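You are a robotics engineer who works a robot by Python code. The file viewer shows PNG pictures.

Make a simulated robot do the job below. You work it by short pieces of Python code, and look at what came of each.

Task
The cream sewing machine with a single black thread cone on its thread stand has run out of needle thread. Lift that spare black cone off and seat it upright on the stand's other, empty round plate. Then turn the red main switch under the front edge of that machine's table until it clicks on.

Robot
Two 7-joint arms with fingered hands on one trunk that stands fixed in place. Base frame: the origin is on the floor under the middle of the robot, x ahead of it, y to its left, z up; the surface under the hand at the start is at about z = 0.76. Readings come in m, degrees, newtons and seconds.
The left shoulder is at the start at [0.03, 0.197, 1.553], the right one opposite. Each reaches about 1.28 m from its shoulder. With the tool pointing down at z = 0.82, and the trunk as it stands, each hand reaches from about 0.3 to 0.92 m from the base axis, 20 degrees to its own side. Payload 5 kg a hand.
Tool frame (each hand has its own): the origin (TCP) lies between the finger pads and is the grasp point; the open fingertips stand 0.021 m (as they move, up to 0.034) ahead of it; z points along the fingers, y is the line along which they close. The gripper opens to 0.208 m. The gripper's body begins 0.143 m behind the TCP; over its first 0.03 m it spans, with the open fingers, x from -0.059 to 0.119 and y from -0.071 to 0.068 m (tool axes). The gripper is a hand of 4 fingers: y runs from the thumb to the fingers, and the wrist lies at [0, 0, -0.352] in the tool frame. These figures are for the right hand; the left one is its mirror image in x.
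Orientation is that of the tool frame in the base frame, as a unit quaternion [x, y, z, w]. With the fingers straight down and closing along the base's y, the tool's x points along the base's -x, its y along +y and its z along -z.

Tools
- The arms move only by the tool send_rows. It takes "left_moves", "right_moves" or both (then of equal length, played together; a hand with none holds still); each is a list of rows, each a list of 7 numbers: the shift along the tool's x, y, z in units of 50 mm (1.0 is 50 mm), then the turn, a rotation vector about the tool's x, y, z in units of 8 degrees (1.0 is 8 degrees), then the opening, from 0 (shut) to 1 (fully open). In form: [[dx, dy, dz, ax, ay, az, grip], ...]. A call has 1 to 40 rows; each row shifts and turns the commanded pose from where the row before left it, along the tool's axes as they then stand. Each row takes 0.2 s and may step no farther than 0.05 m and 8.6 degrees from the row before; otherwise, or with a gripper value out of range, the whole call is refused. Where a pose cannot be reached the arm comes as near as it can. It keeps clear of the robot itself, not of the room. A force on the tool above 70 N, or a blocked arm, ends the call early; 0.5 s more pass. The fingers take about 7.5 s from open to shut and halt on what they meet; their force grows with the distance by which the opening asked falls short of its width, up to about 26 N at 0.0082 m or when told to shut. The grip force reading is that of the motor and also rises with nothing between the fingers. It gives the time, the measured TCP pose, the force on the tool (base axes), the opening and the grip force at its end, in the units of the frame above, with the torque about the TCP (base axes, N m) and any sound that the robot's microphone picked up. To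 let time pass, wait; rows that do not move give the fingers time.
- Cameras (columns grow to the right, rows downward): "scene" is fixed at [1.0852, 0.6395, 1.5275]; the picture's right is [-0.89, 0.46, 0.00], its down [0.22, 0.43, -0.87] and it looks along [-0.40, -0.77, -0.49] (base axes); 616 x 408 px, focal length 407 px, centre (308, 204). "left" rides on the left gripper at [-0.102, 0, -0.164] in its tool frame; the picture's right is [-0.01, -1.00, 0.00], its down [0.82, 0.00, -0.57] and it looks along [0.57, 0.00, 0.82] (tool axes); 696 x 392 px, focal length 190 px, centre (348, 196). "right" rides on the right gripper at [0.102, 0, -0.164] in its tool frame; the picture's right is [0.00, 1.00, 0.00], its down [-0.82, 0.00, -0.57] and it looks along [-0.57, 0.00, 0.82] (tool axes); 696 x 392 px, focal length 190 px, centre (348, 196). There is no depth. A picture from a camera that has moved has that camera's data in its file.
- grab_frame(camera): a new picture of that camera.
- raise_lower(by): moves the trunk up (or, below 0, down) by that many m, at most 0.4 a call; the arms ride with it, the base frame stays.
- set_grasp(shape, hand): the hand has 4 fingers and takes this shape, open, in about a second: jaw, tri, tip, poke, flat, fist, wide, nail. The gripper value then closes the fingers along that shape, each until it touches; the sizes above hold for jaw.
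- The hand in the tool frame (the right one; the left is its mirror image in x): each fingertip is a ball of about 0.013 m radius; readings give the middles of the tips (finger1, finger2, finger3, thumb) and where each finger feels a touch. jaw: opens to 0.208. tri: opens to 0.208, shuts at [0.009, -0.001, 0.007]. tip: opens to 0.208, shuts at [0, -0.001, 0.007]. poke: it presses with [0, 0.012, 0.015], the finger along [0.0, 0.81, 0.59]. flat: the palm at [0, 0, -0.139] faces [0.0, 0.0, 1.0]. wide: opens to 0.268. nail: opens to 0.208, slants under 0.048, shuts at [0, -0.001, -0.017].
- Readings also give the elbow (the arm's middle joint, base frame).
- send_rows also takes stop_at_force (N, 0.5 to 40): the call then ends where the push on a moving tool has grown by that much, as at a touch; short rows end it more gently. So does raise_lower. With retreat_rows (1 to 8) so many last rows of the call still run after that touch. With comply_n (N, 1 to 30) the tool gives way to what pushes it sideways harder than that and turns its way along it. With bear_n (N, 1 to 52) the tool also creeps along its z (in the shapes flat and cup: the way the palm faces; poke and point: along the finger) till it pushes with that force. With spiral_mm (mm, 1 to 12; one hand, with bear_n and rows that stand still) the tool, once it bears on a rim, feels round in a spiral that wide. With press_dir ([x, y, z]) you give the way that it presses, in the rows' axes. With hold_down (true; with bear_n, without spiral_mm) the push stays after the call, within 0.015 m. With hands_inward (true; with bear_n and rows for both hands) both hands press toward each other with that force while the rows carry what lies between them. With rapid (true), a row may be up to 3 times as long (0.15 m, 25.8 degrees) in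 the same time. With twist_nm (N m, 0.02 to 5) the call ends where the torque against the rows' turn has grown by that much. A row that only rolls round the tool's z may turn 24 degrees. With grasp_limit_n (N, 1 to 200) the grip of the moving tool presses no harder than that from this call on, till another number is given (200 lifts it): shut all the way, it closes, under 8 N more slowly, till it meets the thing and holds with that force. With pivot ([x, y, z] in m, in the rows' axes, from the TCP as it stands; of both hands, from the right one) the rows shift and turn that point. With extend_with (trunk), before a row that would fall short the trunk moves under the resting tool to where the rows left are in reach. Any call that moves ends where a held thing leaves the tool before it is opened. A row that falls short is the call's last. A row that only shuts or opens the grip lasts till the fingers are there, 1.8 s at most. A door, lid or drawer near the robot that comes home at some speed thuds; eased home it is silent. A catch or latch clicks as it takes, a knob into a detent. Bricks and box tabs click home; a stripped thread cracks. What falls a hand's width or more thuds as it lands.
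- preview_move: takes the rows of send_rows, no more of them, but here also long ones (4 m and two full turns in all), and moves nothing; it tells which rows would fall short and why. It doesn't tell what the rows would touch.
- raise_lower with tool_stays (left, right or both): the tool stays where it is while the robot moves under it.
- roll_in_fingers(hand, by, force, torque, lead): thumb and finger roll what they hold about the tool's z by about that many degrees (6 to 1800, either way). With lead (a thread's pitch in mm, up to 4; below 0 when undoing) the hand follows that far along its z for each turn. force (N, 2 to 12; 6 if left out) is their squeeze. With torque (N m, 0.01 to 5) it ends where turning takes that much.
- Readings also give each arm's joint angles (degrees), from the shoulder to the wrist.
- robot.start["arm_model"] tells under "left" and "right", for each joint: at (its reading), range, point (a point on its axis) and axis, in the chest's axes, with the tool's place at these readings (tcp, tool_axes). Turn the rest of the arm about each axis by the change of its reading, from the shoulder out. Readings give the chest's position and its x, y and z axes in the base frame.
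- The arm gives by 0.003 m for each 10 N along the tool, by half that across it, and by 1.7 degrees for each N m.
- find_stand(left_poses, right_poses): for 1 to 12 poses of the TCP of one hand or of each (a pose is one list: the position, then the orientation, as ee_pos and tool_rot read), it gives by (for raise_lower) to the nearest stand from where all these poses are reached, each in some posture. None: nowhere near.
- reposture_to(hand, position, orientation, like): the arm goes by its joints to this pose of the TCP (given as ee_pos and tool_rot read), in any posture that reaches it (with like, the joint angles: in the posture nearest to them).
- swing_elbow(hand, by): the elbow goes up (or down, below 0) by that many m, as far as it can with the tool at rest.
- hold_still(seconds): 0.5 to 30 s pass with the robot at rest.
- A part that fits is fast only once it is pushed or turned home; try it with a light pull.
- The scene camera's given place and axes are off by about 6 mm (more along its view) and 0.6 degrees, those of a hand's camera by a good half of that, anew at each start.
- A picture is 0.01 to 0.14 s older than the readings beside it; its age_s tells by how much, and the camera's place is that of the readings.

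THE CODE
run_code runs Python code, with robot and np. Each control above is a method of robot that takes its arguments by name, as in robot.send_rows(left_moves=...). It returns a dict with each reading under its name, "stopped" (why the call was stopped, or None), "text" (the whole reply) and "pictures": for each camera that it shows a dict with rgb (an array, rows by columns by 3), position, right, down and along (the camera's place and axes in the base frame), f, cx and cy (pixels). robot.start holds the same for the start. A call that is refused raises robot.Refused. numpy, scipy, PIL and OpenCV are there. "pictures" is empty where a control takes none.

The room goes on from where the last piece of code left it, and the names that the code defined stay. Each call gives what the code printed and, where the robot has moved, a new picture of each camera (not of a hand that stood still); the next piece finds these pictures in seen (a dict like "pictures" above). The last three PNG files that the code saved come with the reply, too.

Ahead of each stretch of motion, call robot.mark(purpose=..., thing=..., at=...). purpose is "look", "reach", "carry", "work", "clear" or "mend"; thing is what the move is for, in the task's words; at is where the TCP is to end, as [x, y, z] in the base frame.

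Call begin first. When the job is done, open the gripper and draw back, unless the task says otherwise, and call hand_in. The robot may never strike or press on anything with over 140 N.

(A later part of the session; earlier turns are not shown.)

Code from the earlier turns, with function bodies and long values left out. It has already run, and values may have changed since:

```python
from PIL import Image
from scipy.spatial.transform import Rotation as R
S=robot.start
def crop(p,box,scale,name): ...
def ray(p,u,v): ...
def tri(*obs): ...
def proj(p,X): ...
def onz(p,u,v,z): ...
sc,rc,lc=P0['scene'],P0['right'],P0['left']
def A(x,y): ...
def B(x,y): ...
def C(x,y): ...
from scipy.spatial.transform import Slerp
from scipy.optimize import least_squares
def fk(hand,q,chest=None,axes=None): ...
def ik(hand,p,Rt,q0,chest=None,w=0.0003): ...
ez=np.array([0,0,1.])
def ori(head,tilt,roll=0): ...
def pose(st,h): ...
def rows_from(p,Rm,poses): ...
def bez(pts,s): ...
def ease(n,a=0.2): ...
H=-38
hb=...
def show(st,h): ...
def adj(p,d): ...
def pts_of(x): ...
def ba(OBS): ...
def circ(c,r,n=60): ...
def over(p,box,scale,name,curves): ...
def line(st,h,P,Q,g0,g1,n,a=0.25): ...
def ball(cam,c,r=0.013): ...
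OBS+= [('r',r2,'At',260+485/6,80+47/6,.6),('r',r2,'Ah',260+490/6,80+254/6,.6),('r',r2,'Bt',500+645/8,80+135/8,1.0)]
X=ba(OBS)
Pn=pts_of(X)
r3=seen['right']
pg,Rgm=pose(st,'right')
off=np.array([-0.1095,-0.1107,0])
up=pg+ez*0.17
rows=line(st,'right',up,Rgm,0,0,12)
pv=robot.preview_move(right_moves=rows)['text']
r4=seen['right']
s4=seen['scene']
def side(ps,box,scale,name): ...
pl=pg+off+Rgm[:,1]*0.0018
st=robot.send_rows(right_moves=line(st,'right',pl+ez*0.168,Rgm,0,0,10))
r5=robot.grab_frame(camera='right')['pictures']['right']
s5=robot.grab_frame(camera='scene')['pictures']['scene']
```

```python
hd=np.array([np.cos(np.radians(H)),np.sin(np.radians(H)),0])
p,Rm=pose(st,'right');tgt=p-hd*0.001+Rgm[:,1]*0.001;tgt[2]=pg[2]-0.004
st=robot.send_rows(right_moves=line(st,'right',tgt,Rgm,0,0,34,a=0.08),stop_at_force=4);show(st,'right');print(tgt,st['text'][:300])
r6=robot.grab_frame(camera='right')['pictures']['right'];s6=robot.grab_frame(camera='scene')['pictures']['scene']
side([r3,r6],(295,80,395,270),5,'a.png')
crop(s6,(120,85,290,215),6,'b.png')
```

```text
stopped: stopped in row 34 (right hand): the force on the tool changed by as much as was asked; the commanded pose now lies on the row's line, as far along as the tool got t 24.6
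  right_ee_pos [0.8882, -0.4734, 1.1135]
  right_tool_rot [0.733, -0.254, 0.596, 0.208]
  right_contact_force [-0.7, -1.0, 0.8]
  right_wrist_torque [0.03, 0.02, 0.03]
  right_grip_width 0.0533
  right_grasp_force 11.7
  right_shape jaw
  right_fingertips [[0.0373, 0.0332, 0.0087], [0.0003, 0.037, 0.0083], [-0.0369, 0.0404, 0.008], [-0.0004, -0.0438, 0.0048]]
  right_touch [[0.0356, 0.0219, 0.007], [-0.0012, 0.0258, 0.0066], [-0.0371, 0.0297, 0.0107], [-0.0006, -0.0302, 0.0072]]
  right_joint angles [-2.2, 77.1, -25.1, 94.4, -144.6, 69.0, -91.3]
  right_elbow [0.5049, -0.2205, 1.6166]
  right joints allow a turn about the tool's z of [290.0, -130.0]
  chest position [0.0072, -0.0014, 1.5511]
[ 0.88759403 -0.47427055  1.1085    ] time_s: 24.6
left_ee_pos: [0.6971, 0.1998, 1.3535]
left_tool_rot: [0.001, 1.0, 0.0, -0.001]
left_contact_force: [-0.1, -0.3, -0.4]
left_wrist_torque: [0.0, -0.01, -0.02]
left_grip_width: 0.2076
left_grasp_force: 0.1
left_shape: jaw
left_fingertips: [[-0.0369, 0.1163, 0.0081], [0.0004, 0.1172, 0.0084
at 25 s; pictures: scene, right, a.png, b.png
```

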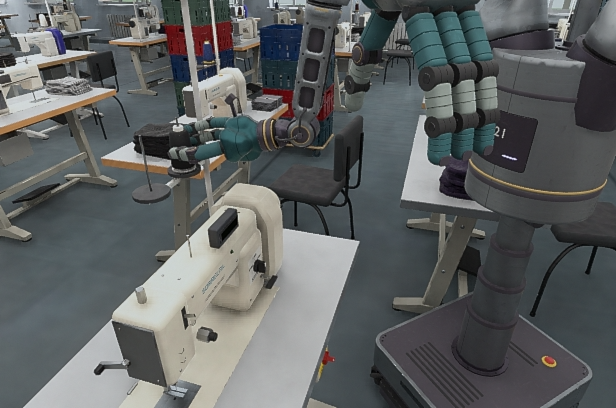

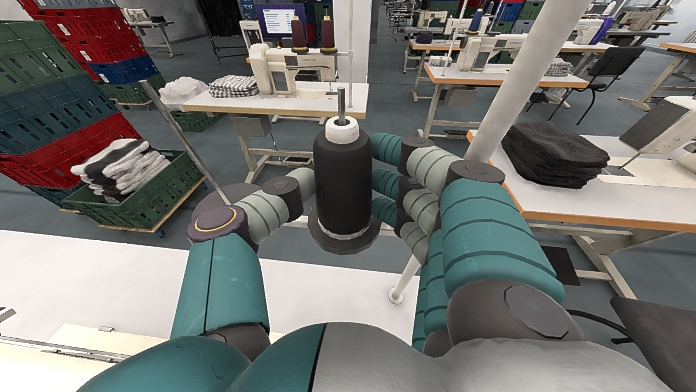

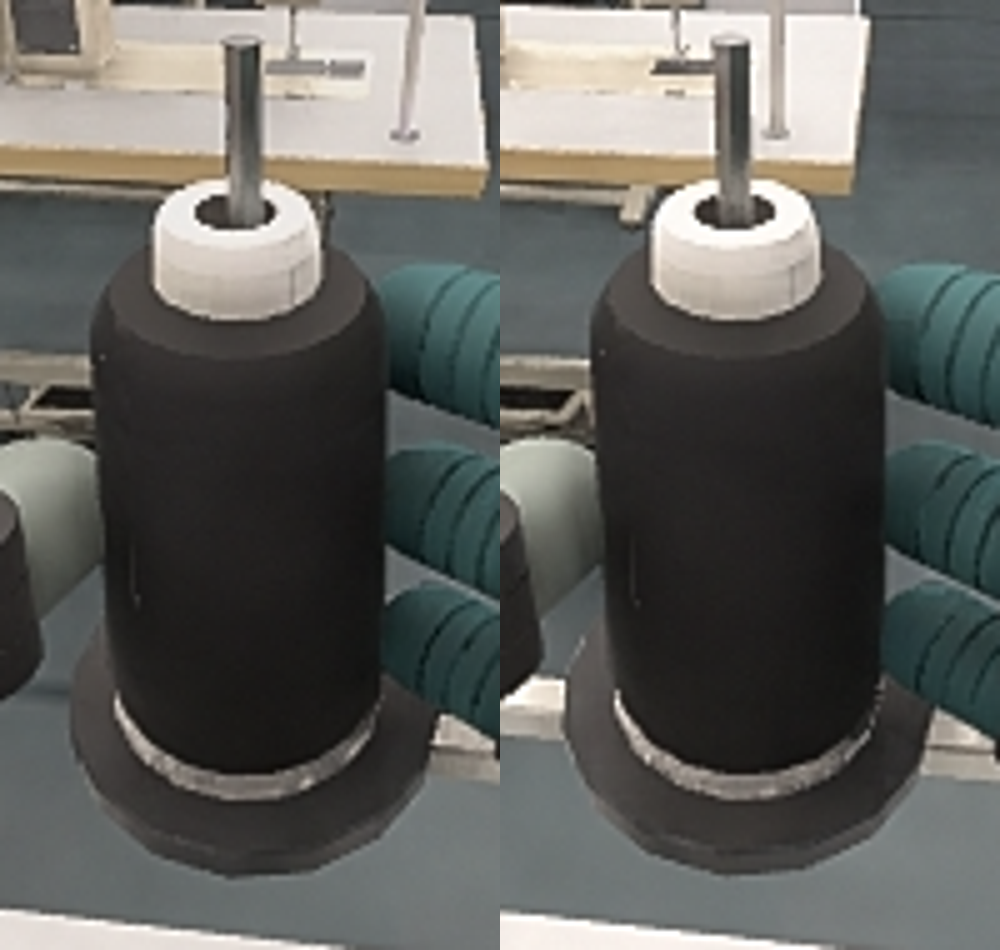

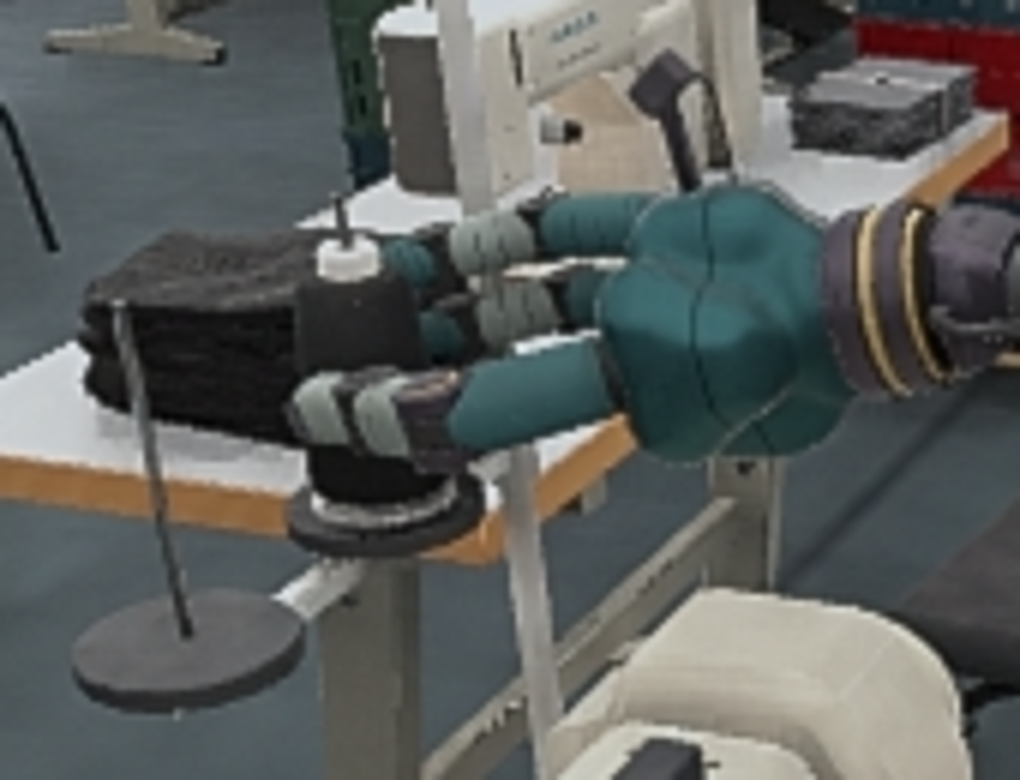

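```python
sca,lca,rca=adj(sc,X[6:12]),adj(lc,X[12:18]),adj(rc,X[:6])
th=np.radians(45.3);e1=np.array([np.cos(th),np.sin(th),0]);e2=np.array([np.sin(th),-np.cos(th),0])
C0=np.array(Pn['C'])
def stz(p):d=np.array(p)-C0;return np.round([d@e1,d@e2,p[2]],4)
sw,_=tri((sca,332,359.3),(lca,389.5,93));print(sw,_,stz(sw))
print('edge',stz(onz(lca,330,7.5,.76)),stz(onz(sca,303,408,.76)))
print('chair',[onz(lca,u,v,.46) for u,v in((245,86),(302,20),(170,5))])
print('plaid',[onz(lca,u,v,.5) for u,v in((240,100),(185,125),(120,0))])
print('thing by switch',onz(lca,402,107,.7),onz(lca,402,107,.05))
crop(lc,(370,70,430,130),14,'a.png')
def Ls(roll,tilt=0):return ori(-44.7,tilt,180+roll)
poses=[[*map(float,sw-e2*d),*map(float,R.from_matrix(Ls(r)).as_quat())] for d,r in((0.1,-45),(0,-45),(0,0),(0,55))]
print(robot.find_stand(left_poses=poses)['text'])
pL,RL=pose(st,'left')
for dz in(-0.12,-0.2,-0.3):
    ch=np.array(S['chest position'])+ez*dz;q=np.array(st['left_joint angles']);a=pL+ez*dz;b=sw-e2*0.1
    for s in ease(24):
        q,e=ik('left',a+(b-a)*s,Ls(-45,90*(1-s)),q,ch)
    print(dz,np.round(q),round(e,4),np.round(fk('left',q,ch)[2][[3,5]],2).tolist())
    for r in(-45,0,55):
        q,e=ik('left',sw,Ls(r),q,ch);print('   ',np.round(q),round(e,4),np.round(fk('left',q,ch)[2][[3,5]],2).tolist())
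```

```text
[0.7013 0.0396 0.6826] [0.0022, 0.0022] [ 0.4307 -0.0135  0.6826]
edge [ 0.7415 -0.0018  0.76  ] [ 0.6299 -0.0021  0.76  ]
chair [array([0.7048, 0.6979, 0.46  ]), array([0.9423, 0.3904, 0.46  ]), array([0.9843, 0.9109, 0.46  ])]
plaid [array([0.6494, 0.7212, 0.5   ]), array([0.5311, 1.0441, 0.5   ]), array([0.9901, 1.0666, 0.5   ])]
thing by switch [ 0.6564 -0.014   0.7   ] [ 0.5438 -0.184   0.05  ]
by: -0.3
-0.12 [  63.  114.   19.   59. -120.  -63.  134.] 0.0 [[0.23, 0.46, 1.09], [0.38, 0.36, 0.68]]
    [  51.  118.   18.   52. -109.  -63.  134.] 0.0009 [[0.29, 0.4, 1.08], [0.45, 0.29, 0.68]]
    [  51.  118.   18.   52. -109.  -63.   89.] 0.0005 [[0.29, 0.39, 1.08], [0.45, 0.29, 0.68]]
    [  51.  118.   18.   52. -109.  -63.   34.] 0.0006 [[0.29, 0.39, 1.08], [0.45, 0.29, 0.68]]
-0.2 [  67.  105.   22.   77. -118.  -56.  128.] 0.0 [[0.22, 0.53, 1.06], [0.38, 0.36, 0.68]]
    [  59.  110.   27.   72. -115.  -51.  128.] 0.0001 [[0.27, 0.47, 1.04], [0.45, 0.29, 0.68]]
    [  64.  112.   33.   72. -124.  -47.   87.] 0.0004 [[0.24, 0.48, 1.02], [0.45, 0.29, 0.68]]
    [  71.  117.   41.   72. -140.  -41.   39.] 0.0005 [[0.19, 0.47, 0.99], [0.45, 0.29, 0.68]]
-0.3 [  71.   96.   27.   95. -115.  -48.  123.] 0.0 [[0.2, 0.58, 1.02], [0.38, 0.36, 0.68]]
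    [  64.  101.   32.   89. -111.  -43.  121.] 0.0001 [[0.25, 0.53, 0.99], [0.45, 0.29, 0.68]]
    [  70.  105.   38.   89. -122.  -36.   81.] 0.0005 [[0.21, 0.53, 0.96], [0.45, 0.29, 0.68]]
    [  77.  112.   46.   89. -143.  -28.   39.] 0.0005 [[0.15, 0.52, 0.92], [0.45, 0.29, 0.68]]
at 25 s; pictures: scene, a.png
```

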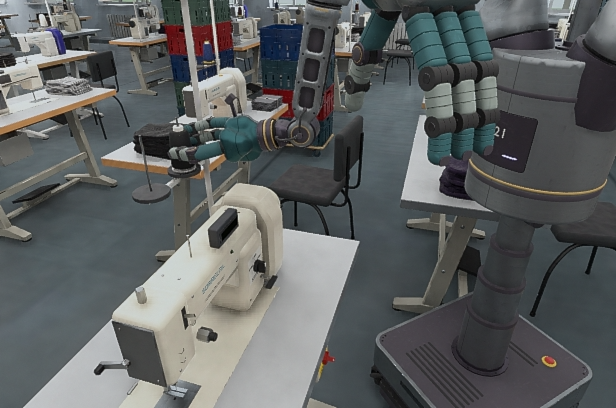

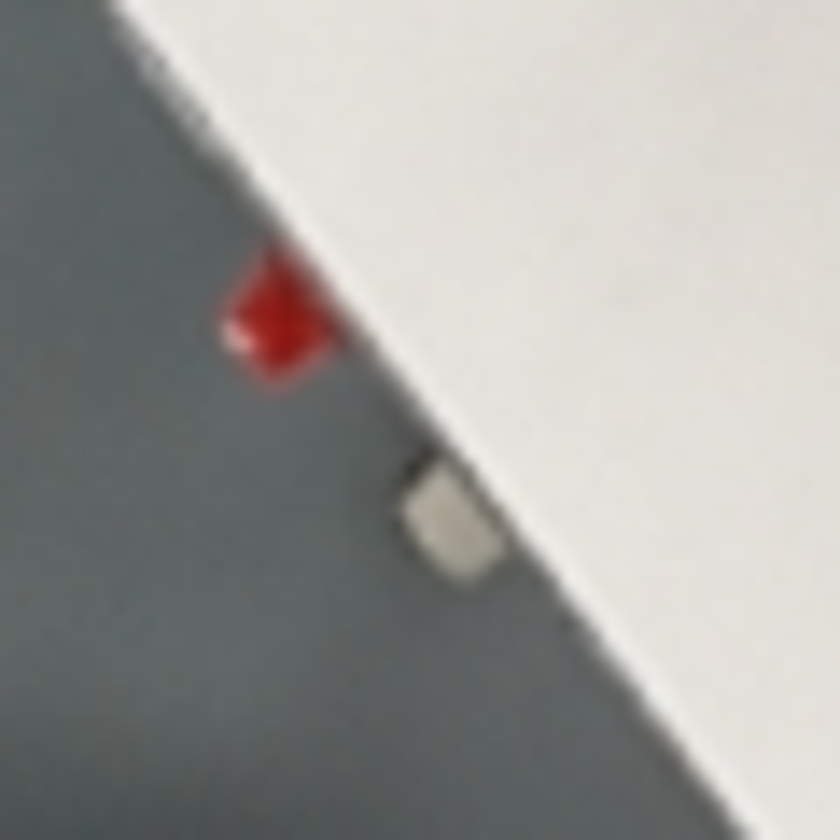

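```python
p,Rm=pose(st,'right');park=p-Rm[:,2]*0.16+ez*0.06
q=np.array(st['right_joint angles'])
for dz in(0,-0.1,-0.2,-0.3):
    ch=np.array(S['chest position'])+ez*dz;q,e=ik('right',park,Rm,q,ch);print(np.round(q),round(e,4))
ps=[(p,Rm,0.42)]+[(bez([p,p-Rm[:,2]*0.11,park],s),Rm,0.42+0.08*max(0,(s-0.5)*2)) for s in ease(10)]
robot.mark(purpose='clear',thing='spare black thread cone',at=park.tolist())
st=robot.send_rows(right_moves=rows_from(p,Rm,ps));show(st,'right')
r7=robot.grab_frame(camera='right')['pictures']['right'];s7=robot.grab_frame(camera='scene')['pictures']['scene']
crop(r7,(290,90,420,215),7,'a.png');crop(s7,(120,85,290,215),6,'b.png')
```

```text
[ -13.   67.  -21.  119. -138.   81.  -88.] 0.0002
[ -17.   55.  -22.  126. -137.   77.  -93.] 0.0001
[ -22.   42.  -24.  129. -136.   72. -102.] 0.0002
[ -26.   30.  -24.  130. -132.   67. -114.] 0.0002
stopped: None t 29.1
  right_ee_pos [0.7644, -0.3791, 1.2062]
  right_tool_rot [0.734, -0.253, 0.596, 0.207]
  right_contact_force [0.6, -0.3, -0.5]
  right_wrist_torque [-0.02, -0.02, -0.01]
  right_grip_width 0.1028
  right_grasp_force 0.0
  right_shape jaw
  right_fingertips [[0.0374, 0.0637, 0.0082], [0.0005, 0.0639, 0.0085], [-0.0371, 0.0636, 0.0077], [-0.0004, -0.0673, 0.0063]]
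  right_joint angles [-12.8, 66.6, -21.4, 120.4, -138.5, 81.8, -87.6]
  right_elbow [0.4772, -0.1674, 1.7274]
  right joints allow a turn about the tool's z of [300.0, -150.0]
  chest position [0.0067, -0.0011, 1.5507]
at 29 s; pictures: scene, right, a.png, b.png
```

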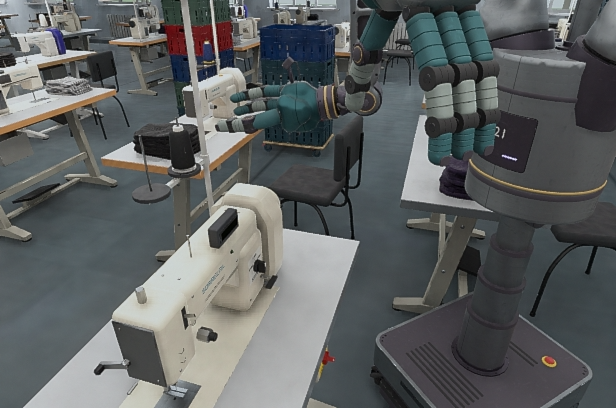

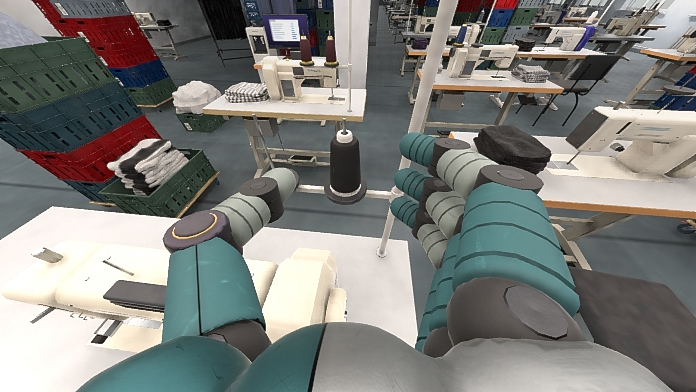

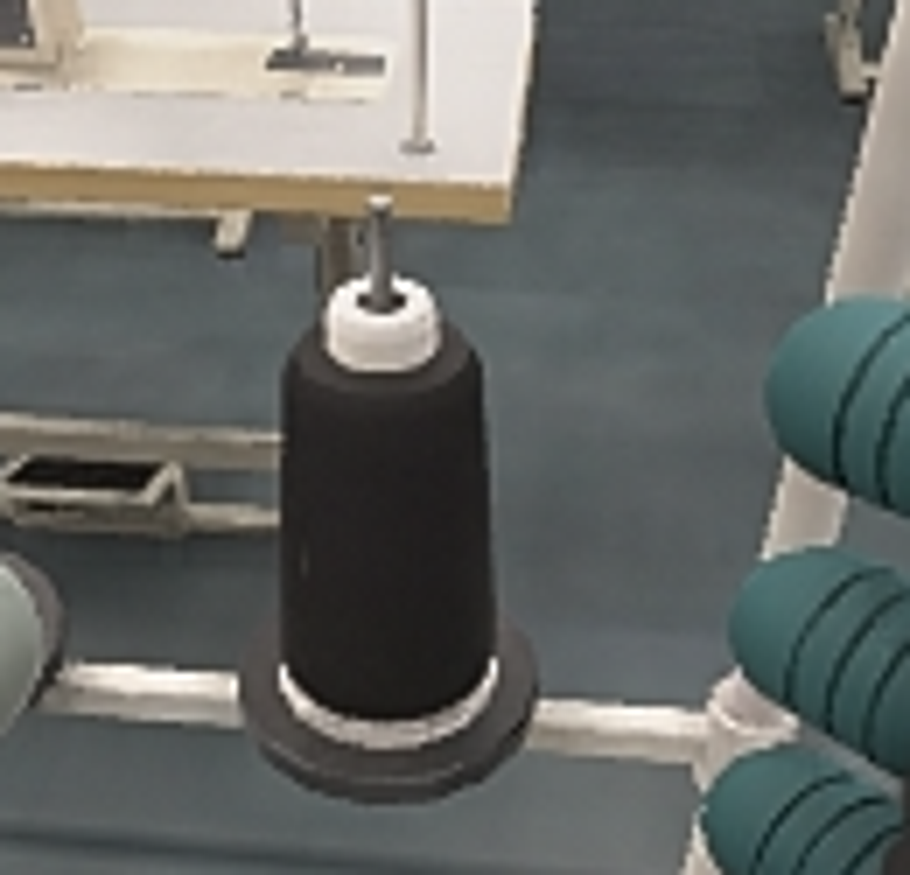

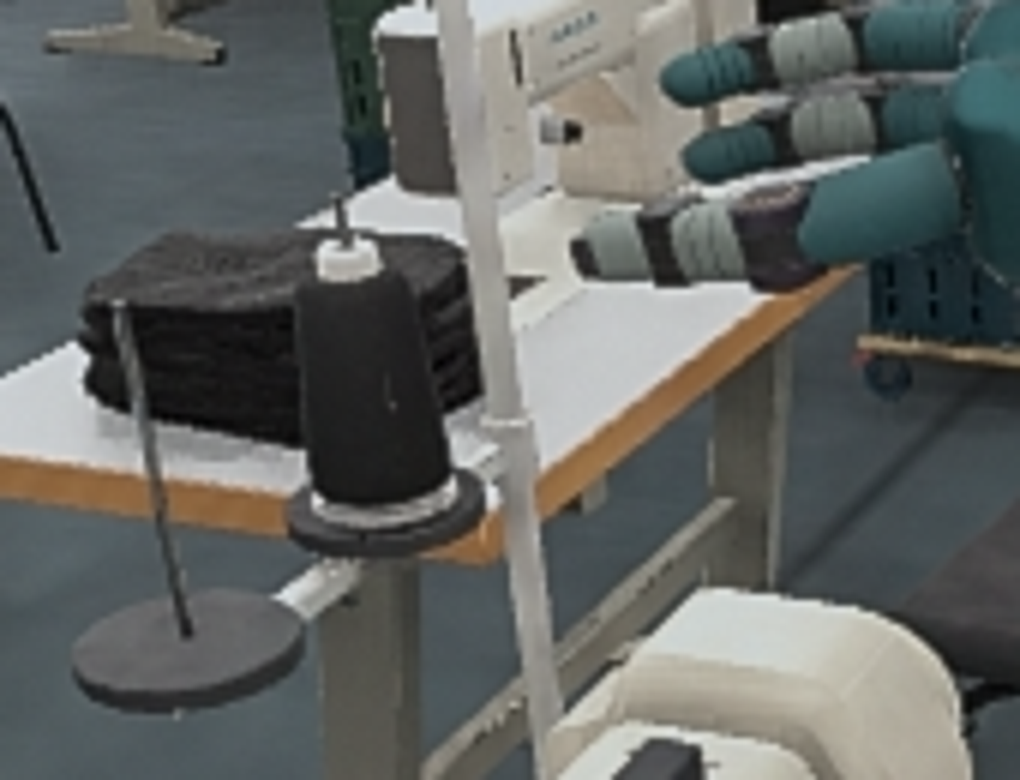

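```python
cs=[circ([0.005,0,z],r) for z,r in((0.95,0.18),(0.76,0.18))]
over(sca,(385,90,616,280),5,'a.png',cs);over(lca,(330,190,500,340),7,'b.png',cs)
for u,v in((401.5,201),(493,212),(420,118)):
    a=onz(sca,u,v,.76);print(a,a[:2]@e1[:2])
for u,v in((421,247),(455,226)):
    a=onz(lca,u,v,.76);print(a,a[:2]@e1[:2])
print('cloth',[ (onz(sca,u,v,.76),onz(sca,u,v,.76)[:2]@e1[:2]) for u,v in((440,193),(470,200))])
```

```text
[ 0.1011 -0.4333  0.76  ] -0.23687620757502573
[-0.1474 -0.2041  0.76  ] -0.24875455181174605
[-0.7075 -1.2451  0.76  ] -1.3826681771576945
[-0.1033 -0.2413  0.76  ] -0.24417658584587812
[ 0.0702 -0.3884  0.76  ] -0.2266962075149729
cloth [(array([-0.0825, -0.4139,  0.76  ]), np.float64(-0.3522299652178982)), (array([-0.1444, -0.313 ,  0.76  ]), np.float64(-0.3240504304080834))]
at 29 s; pictures: a.png, b.png
```

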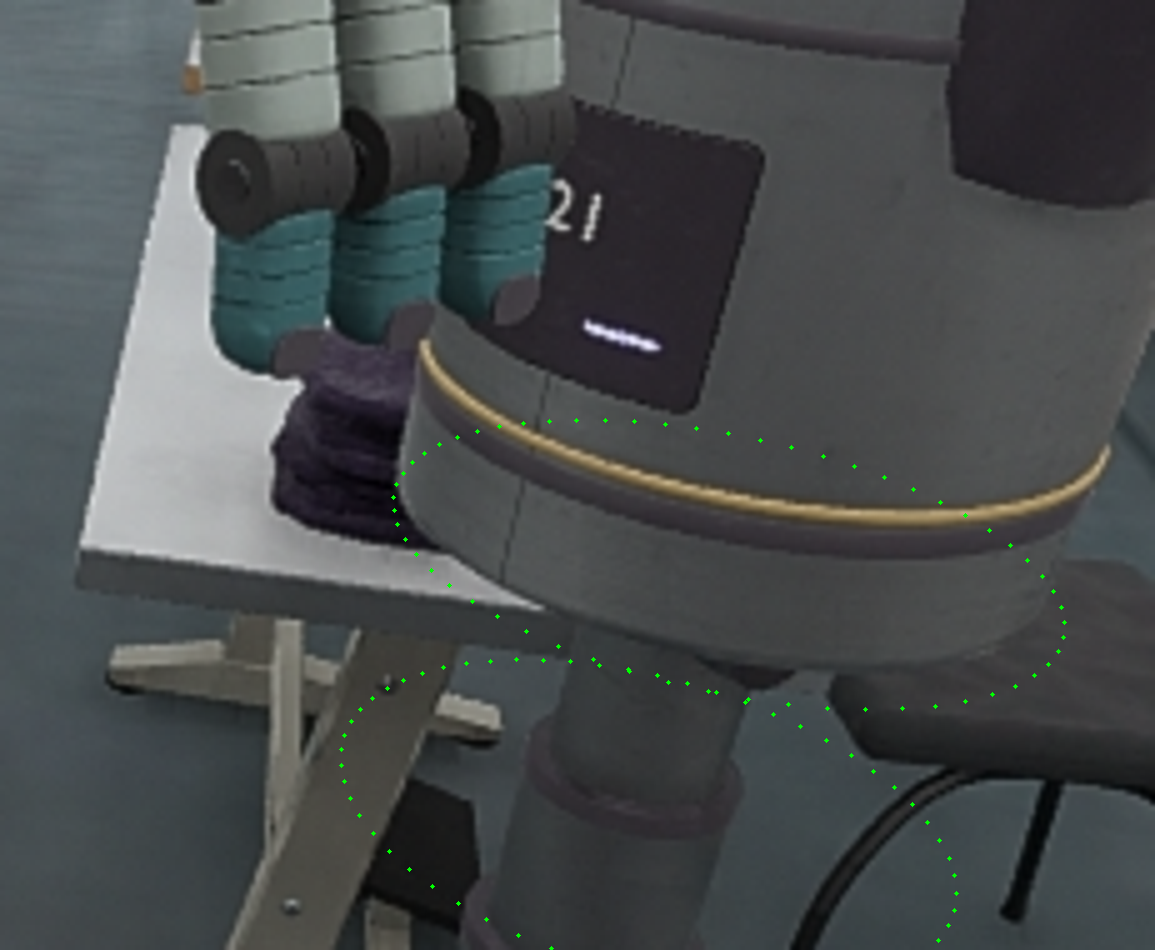

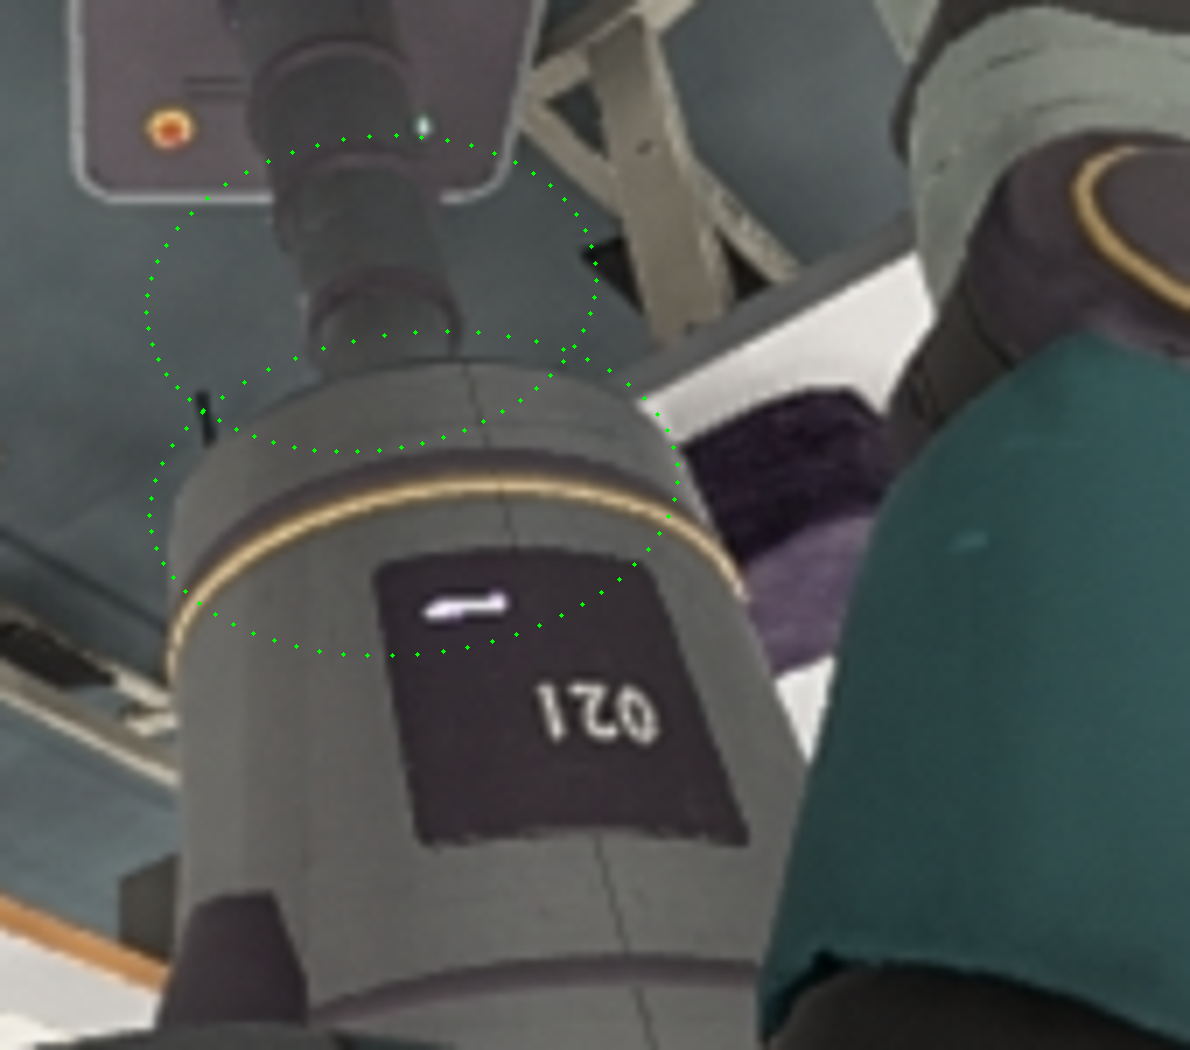

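```python
robot.mark(purpose='reach',thing='red main switch',at=(sw-e2*0.008).tolist())
st=robot.raise_lower(by=-0.25,tool_stays='right');print(st['text'])
pL,RL=pose(st,'left')
preS=sw-e2*0.09
def pathL(n=26):
    sl=Slerp([0,1],R.from_matrix([RL,Ls(-45)]))
    return [(bez([pL,pL-ez*0.12-e2*0.03,preS-e2*0.07+ez*0.02,preS],s),sl(min(s,1)).as_matrix(),max(0.28,1-0.028*(i+1))) for i,s in enumerate(ease(n))]
ps=pathL();rows=rows_from(pL,RL,ps+[(sw-e2*0.008,Ls(-45),.2),(sw-e2*0.008,Ls(55),.2)])
print(robot.preview_move(left_moves=rows)['text'])
hl=hb*[-1,1,1];hl=np.vstack([hl,[[.05,.177,0],[-.05,.177,0]]])
allp=np.vstack([hl@Q.T+P for P,Q,g in ps]);a=np.array([stz(x) for x in allp]);print(a[a[:,2]<0.82][:,1].max(),a[:,1].max(),a[:,2].min())
```

```text
time_s: 33.2
left_ee_pos: [0.6975, 0.201, 1.1047]
left_tool_rot: [0.001, 1.0, 0.0, -0.001]
left_contact_force: [-0.2, 0.2, 0.6]
left_wrist_torque: [0.03, -0.03, 0.01]
left_grip_width: 0.2076
left_grasp_force: 0.0
left_shape: jaw
left_fingertips: [[-0.0369, 0.1163, 0.0081], [0.0004, 0.1172, 0.0084], [0.0371, 0.117, 0.0079], [-0.0003, -0.1203, 0.0059]]
left_joint angles: [-10.8, 31.9, -8.8, 96.0, -18.9, 55.0, 104.5]
left_elbow: [0.3134, 0.2841, 1.6783]
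right_ee_pos: [0.7628, -0.3797, 1.2067]
right_tool_rot: [0.734, -0.253, 0.596, 0.207]
right_contact_force: [0.2, -0.2, -0.3]
right_wrist_torque: [0.02, 0.01, -0.02]
right_grip_width: 0.1028
right_grasp_force: 0.1
right_shape: jaw
right_fingertips: [[0.0374, 0.0637, 0.0082], [0.0005, 0.0639, 0.0085], [-0.0371, 0.0636, 0.0077], [-0.0004, -0.0673, 0.0063]]
right_joint angles: [-24.4, 35.0, -24.7, 131.2, -134.4, 69.9, -107.2]
right_elbow: [0.3187, -0.2225, 1.686]
trunk travel left (down, up): [-0.155, 0.335]
chest position: [0.0049, 0.0005, 1.3021]
chest axes: [[1.0, 0.0, -0.0039], [0.0, 1.0, 0.0], [0.0039, 0.0, 1.0]]
every row is in reach
left fingertips at the last pose, as now bent (base frame): [[0.725, 0.065, 0.8], [0.747, 0.087, 0.779], [0.768, 0.108, 0.758], [0.65, -0.008, 0.585]]
-0.0835 0.0096 0.5221
at 33 s; pictures: scene, left
```

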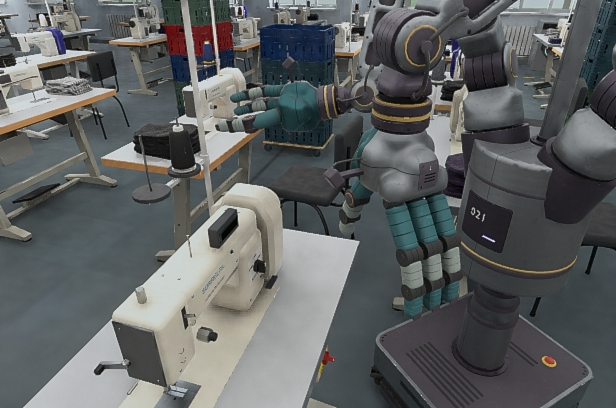

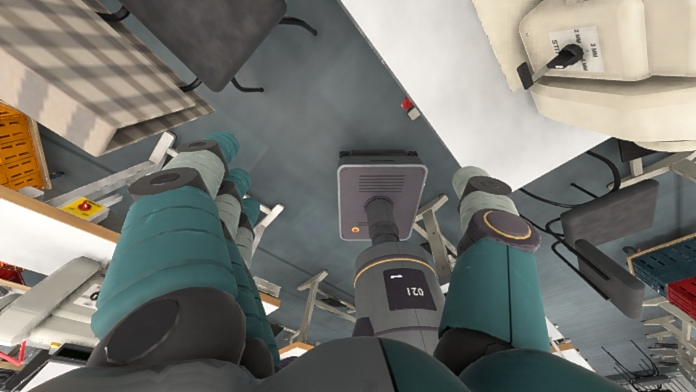

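```python
l1=seen['left'];l1a=adj(l1,X[12:18])
print('chair back',tri((lca,240,100),(l1a,215,110)),tri((lca,177,126),(l1a,97,157)),'seat',tri((lca,245,86),(l1a,216,92)))
print(tri((sca,332,359.3),(lca,389.5,93),(l1a,407,103)))
crop(l1,(385,80,435,130),16,'a.png');crop(l1,(55,185,120,230),14,'b.png')
```

```text
chair back (array([0.6245, 0.8005, 0.344 ]), [0.0022, 0.0022]) (array([0.6224, 0.7706, 0.8631]), [0.0007, 0.0007]) seat (array([0.7043, 0.7064, 0.4423]), [0.0011, 0.0011])
(array([0.7036, 0.0385, 0.6832]), [0.0048, 0.0004, 0.0051])
at 33 s; pictures: a.png, b.png
```

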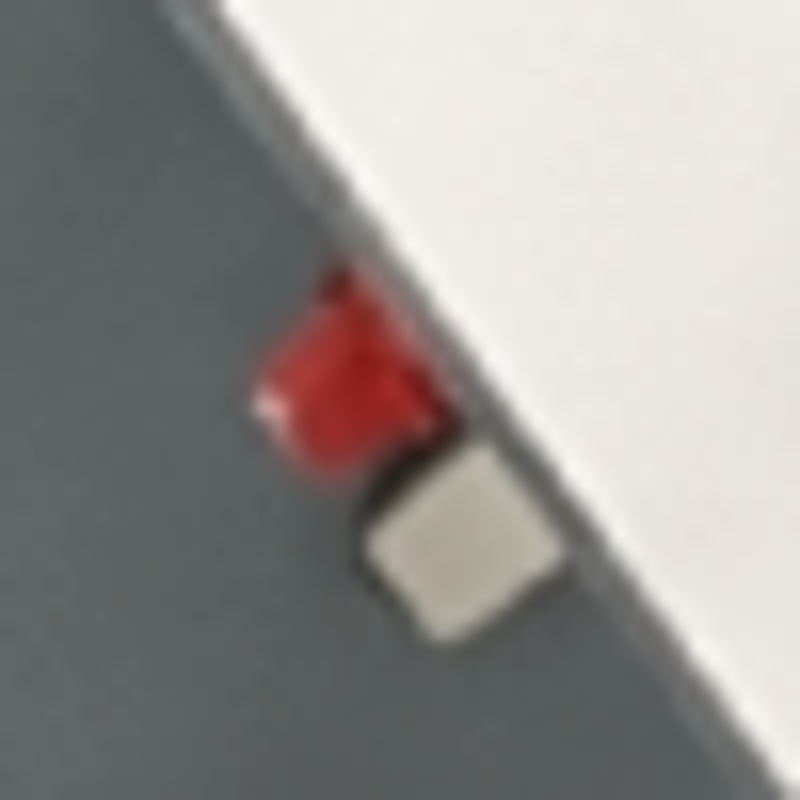

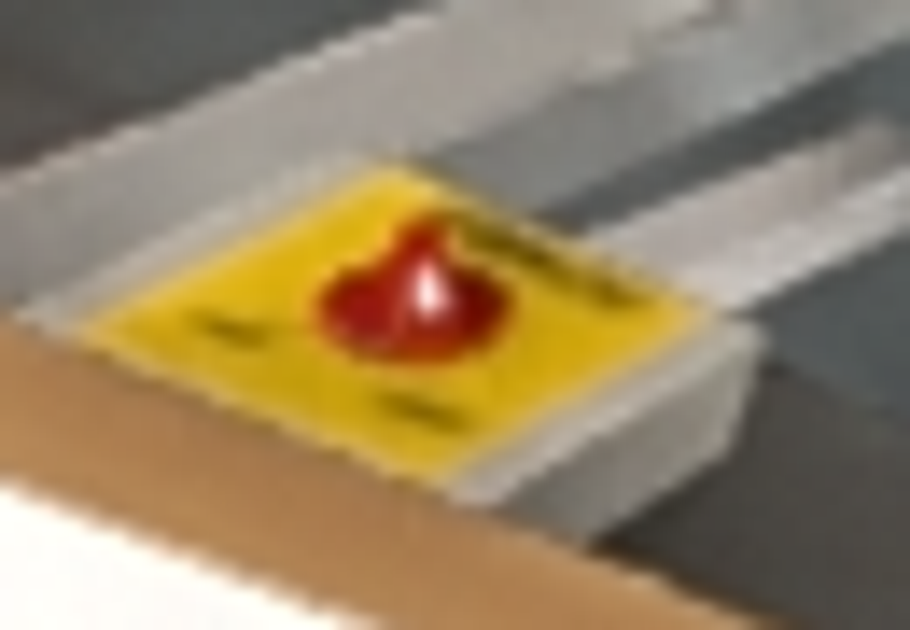

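```python
st=robot.set_grasp(shape='tip',hand='left')
pL,RL=pose(st,'left');preS=sw-e2*0.075
rows=rows_from(pL,RL,pathL())
st=robot.send_rows(left_moves=rows);show(st,'left');print(st['right_ee_pos'])
l2=robot.grab_frame(camera='left')['pictures']['left'];s8=robot.grab_frame(camera='scene')['pictures']['scene']
crop(l2,(268,80,428,230),7,'a.png');crop(s8,(290,300,410,408),8,'b.png')
```

```text
stopped: None t 40.9
  left_ee_pos [0.6478, 0.0905, 0.6827]
  left_tool_rot [-0.003, 0.707, -0.498, 0.502]
  left_contact_force [-0.4, -0.6, 1.1]
  left_wrist_torque [0.0, 0.03, 0.01]
  left_grip_width 0.0567
  left_grasp_force 0.1
  left_shape tip
  left_fingertips [[-0.037, 0.159, -0.0145], [-0.0006, 0.0421, 0.0085], [0.0367, 0.1629, -0.0178], [0.0005, -0.0442, 0.0062]]
  left_joint angles [90.6, 117.8, 49.7, 86.5, 6.3, 32.2, -19.9]
  left_elbow [0.0581, 0.4963, 0.9284]
  left joints allow a turn about the tool's z of [150.0, -230.0]
  chest position [0.0044, 0.0013, 1.3009]
[0.765, -0.3771, 1.2068]
at 41 s; pictures: scene, left, a.png, b.png
```

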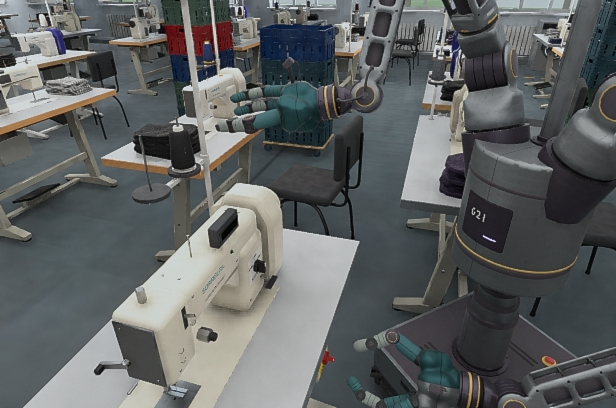

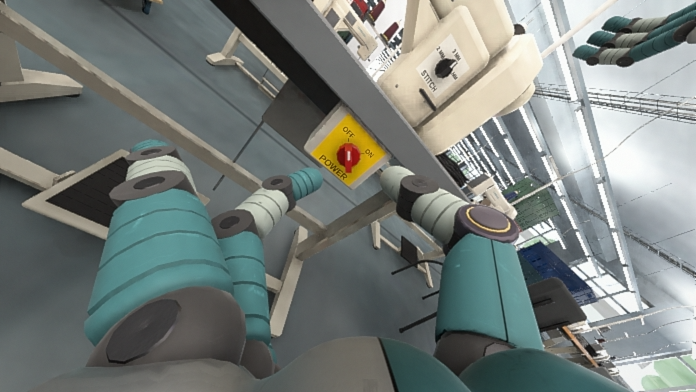

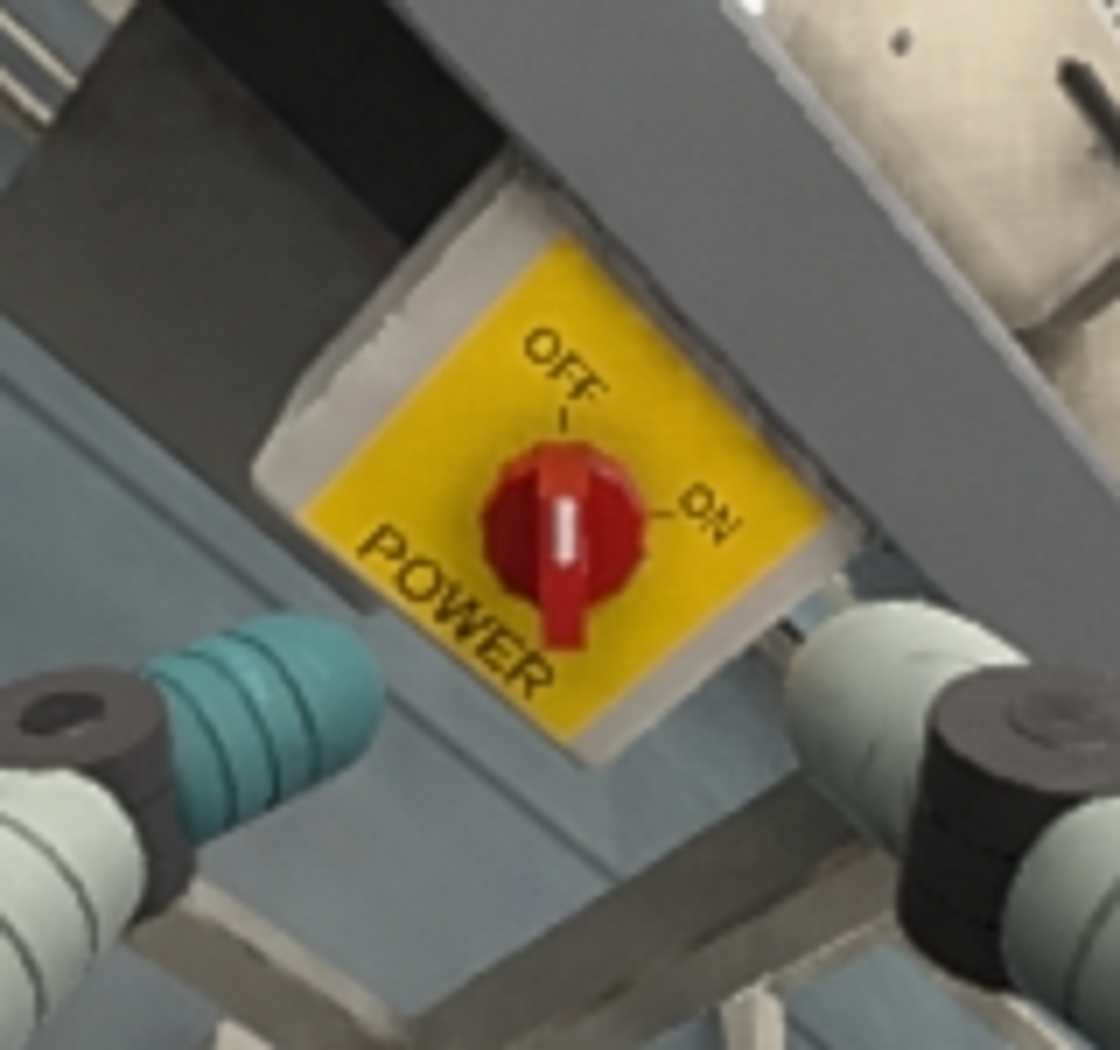

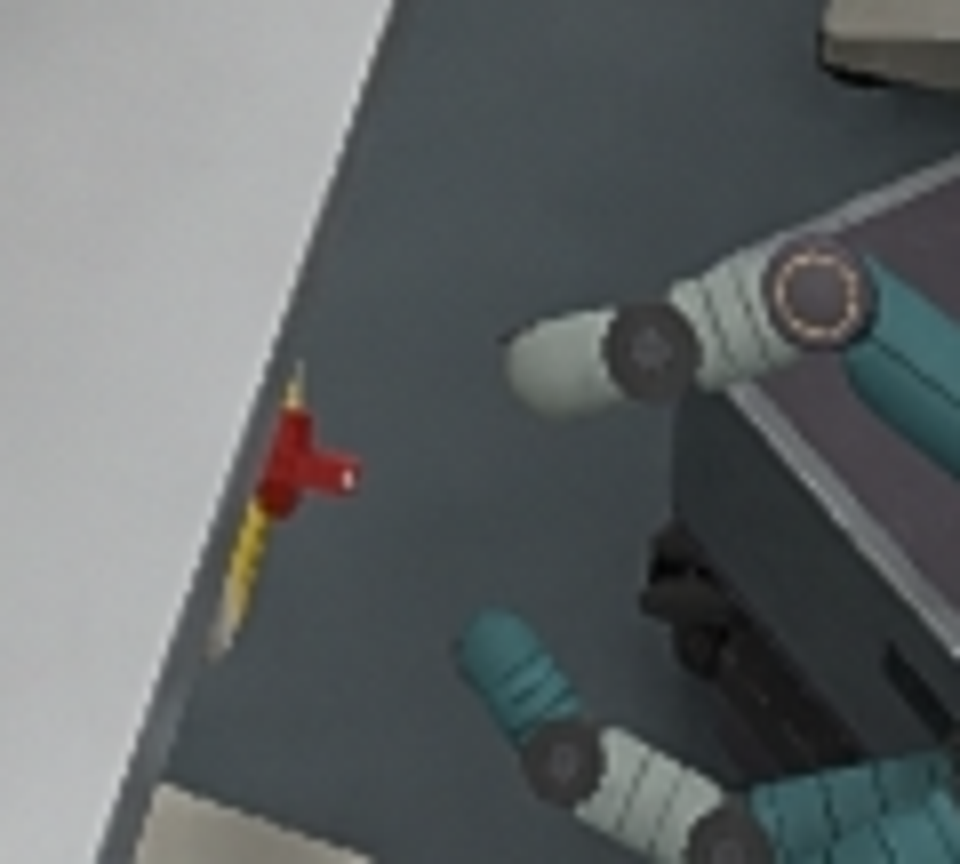

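```python
stS=st;p,Rm=pose(st,'left');tipsL=np.array(st['left_fingertips'])@Rm.T+p
O2=OBS+[('l',l2,'TL',348.7,113.3,.5),('l',l2,'TR',386.6,153.9,.5),('l',l2,'BR',348.9,186.1,.5),('l',l2,'BL',310.6,153.6,.5),
('l',l2,'b1',348.8,150.7,.6),('l',l2,'b2',348.7,172.9,.5),('l',l2,'W',348.7,155.7,.5),('s',s8,'W',333.5,359.9,.5),('l',l1,'W',401.75,105.5,.6),('l',lc,'W',386.9,94,.6),('s',s8,'F',352.1,381,.8)]
ub=(e1+ez)/2**.5
def pts2(x):
    P=pts_of(x);c=x[30:33];a,b,hb_,L,w=x[33:38]
    P.update(TL=c+a*e1+b*ez,TR=c-a*e1+b*ez,BR=c-a*e1-b*ez,BL=c+a*e1-b*ez,b1=c-e2*hb_+ub*L,b2=c-e2*hb_-ub*L,W=c-e2*hb_+ub*w,F=tipsL[1]);return P
sig=np.r_[[.0035]*3,[np.radians(.35)]*3,[.006,.006,.01],[np.radians(.6)]*3,[.0035]*3,[np.radians(.35)]*3]
def f(x):
    d={'r':x[:6],'s':x[6:12],'l':x[12:18]};P=pts2(x)
    return np.r_[np.concatenate([(proj(adj(p_,d[c]),P[n])-[u,v])/s for c,p_,n,u,v,s in O2]),x[:18]/sig]
r=least_squares(f,np.r_[X,sw+e2*.015,.035,.035,.025,.018,.01],x_scale=.001);X2=r.x
print(np.round(r.fun[36:],1));print(np.round(X2[30:],4),np.round(np.sqrt(np.diag(np.linalg.inv(r.jac.T@r.jac)))[30:],4))
cS=X2[30:33];print('in tool',Rm.T@(cS-p),Rm.T@(cS-e2*X2[35]-p),stz(cS))
def circ2(c,r_):
    a=np.linspace(0,2*np.pi,40);return c+r_*(np.outer(np.cos(a),e1)+np.outer(np.sin(a),ez))
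P=pts2(X2);cur=[P[k] for k in('TL','TR','BR','BL','b1','b2')]+[circ2(cS,.0195),circ2(cS-e2*.007,.0195)]
c=adj(l2,X2[12:18]);over(c,(285,100,415,210),8,'a.png',cur+[ball(c,t) for t in tipsL])
c=adj(s8,X2[6:12]);over(c,(305,330,375,400),12,'b.png',cur+[ball(c,t) for t in tipsL])
```

```text
[-0.4 -0.2 -0.   0.1 -0.3 -0.1  0.1  0.2 -0.1 -0.  -0.  -0.   0.  -0.3
  0.2 -0.1  1.   1.5  0.1 -0.2  0.   0.5  0.5  0.4 -0.2 -0.8 -0.  -0.
  0.6  0.3 -1.   0.4  0.7  0.4 -1.4  0.2  0.2 -1.   0.2  0.7]
[0.7116 0.0263 0.6782 0.0382 0.0378 0.0277 0.0156 0.0092] [0.0022 0.0027 0.002  0.0007 0.0007 0.0017 0.0006 0.0009]
in tool [0.00390376 0.00247222 0.09046135] [0.00384184 0.00252823 0.06272913] [0.4285 0.0031 0.6782]
at 41 s; pictures: a.png, b.png
```

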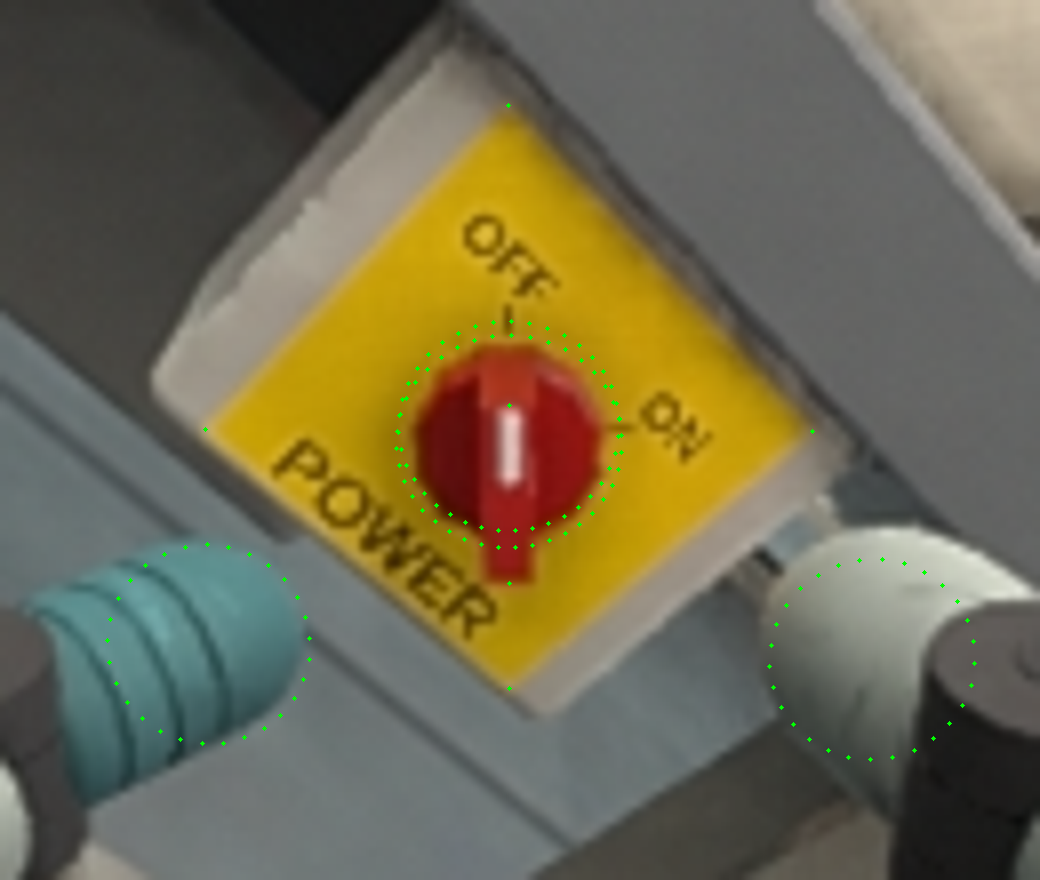

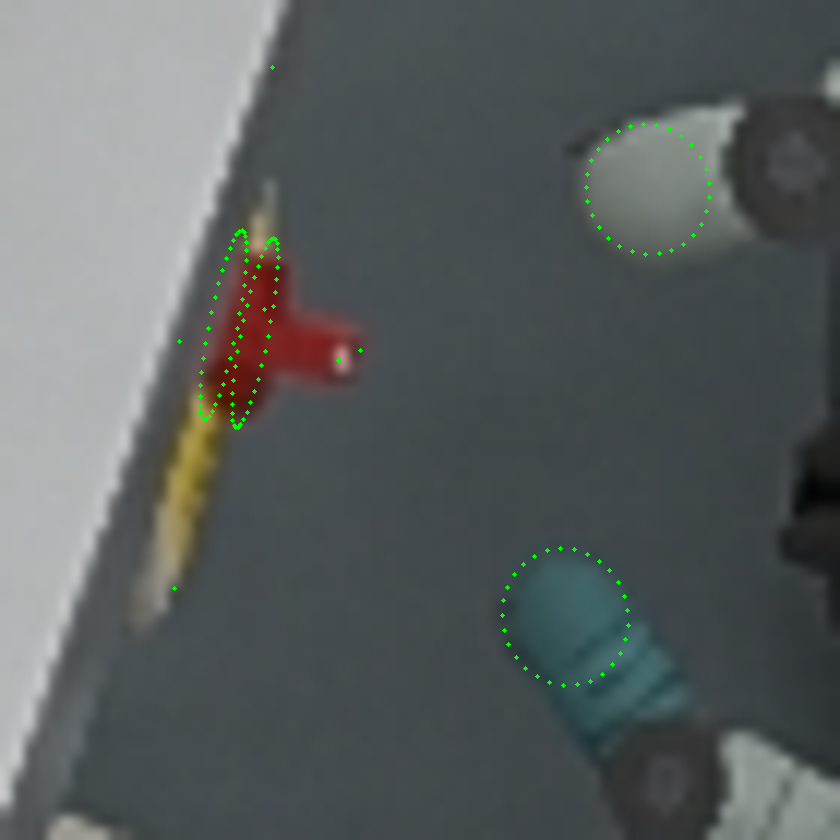

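```python
gS=cS-e2*(0.0905-0.059)
robot.mark(purpose='reach',thing='red main switch',at=gS.tolist())
st=robot.send_rows(left_moves=line(st,'left',gS,Ls(-45),0.28,0.10,12,a=0.12),stop_at_force=3);show(st,'left');print(gS)
def lookL():
    global l3,s9
    l3=robot.grab_frame(camera='left')['pictures']['left'];s9=robot.grab_frame(camera='scene')['pictures']['scene']
    p,Rm=pose(st,'left');t=np.array(st['left_fingertips'])@Rm.T+p
    c=adj(l3,X2[12:18]);over(c,(283,115,413,235),8,'a.png',[P['b1'],P['b2'],p+Rm[:,2]*.004]);crop(s9,(305,330,375,400),12,'b.png')
lookL()
```

```text
stopped: None t 44.0
  left_ee_pos [0.6877, 0.049, 0.6785]
  left_tool_rot [-0.002, 0.707, -0.498, 0.502]
  left_contact_force [0.7, 0.4, 0.1]
  left_wrist_torque [-0.01, -0.03, 0.0]
  left_grip_width 0.0226
  left_grasp_force 6.4
  left_shape tip
  left_fingertips [[-0.0365, 0.1599, -0.0155], [0.0002, 0.018, 0.006], [0.0372, 0.1581, -0.0143], [-0.0003, -0.024, 0.0035]]
  left_joint angles [78.1, 114.6, 44.4, 82.8, 32.9, 33.4, -38.5]
  left_elbow [0.1458, 0.502, 0.953]
  left joints allow a turn about the tool's z of [140.0, -230.0]
  chest position [0.0047, 0.0012, 1.301]
[0.68919062 0.04849765 0.67820532]
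at 44 s; pictures: scene, left, a.png, b.png
```

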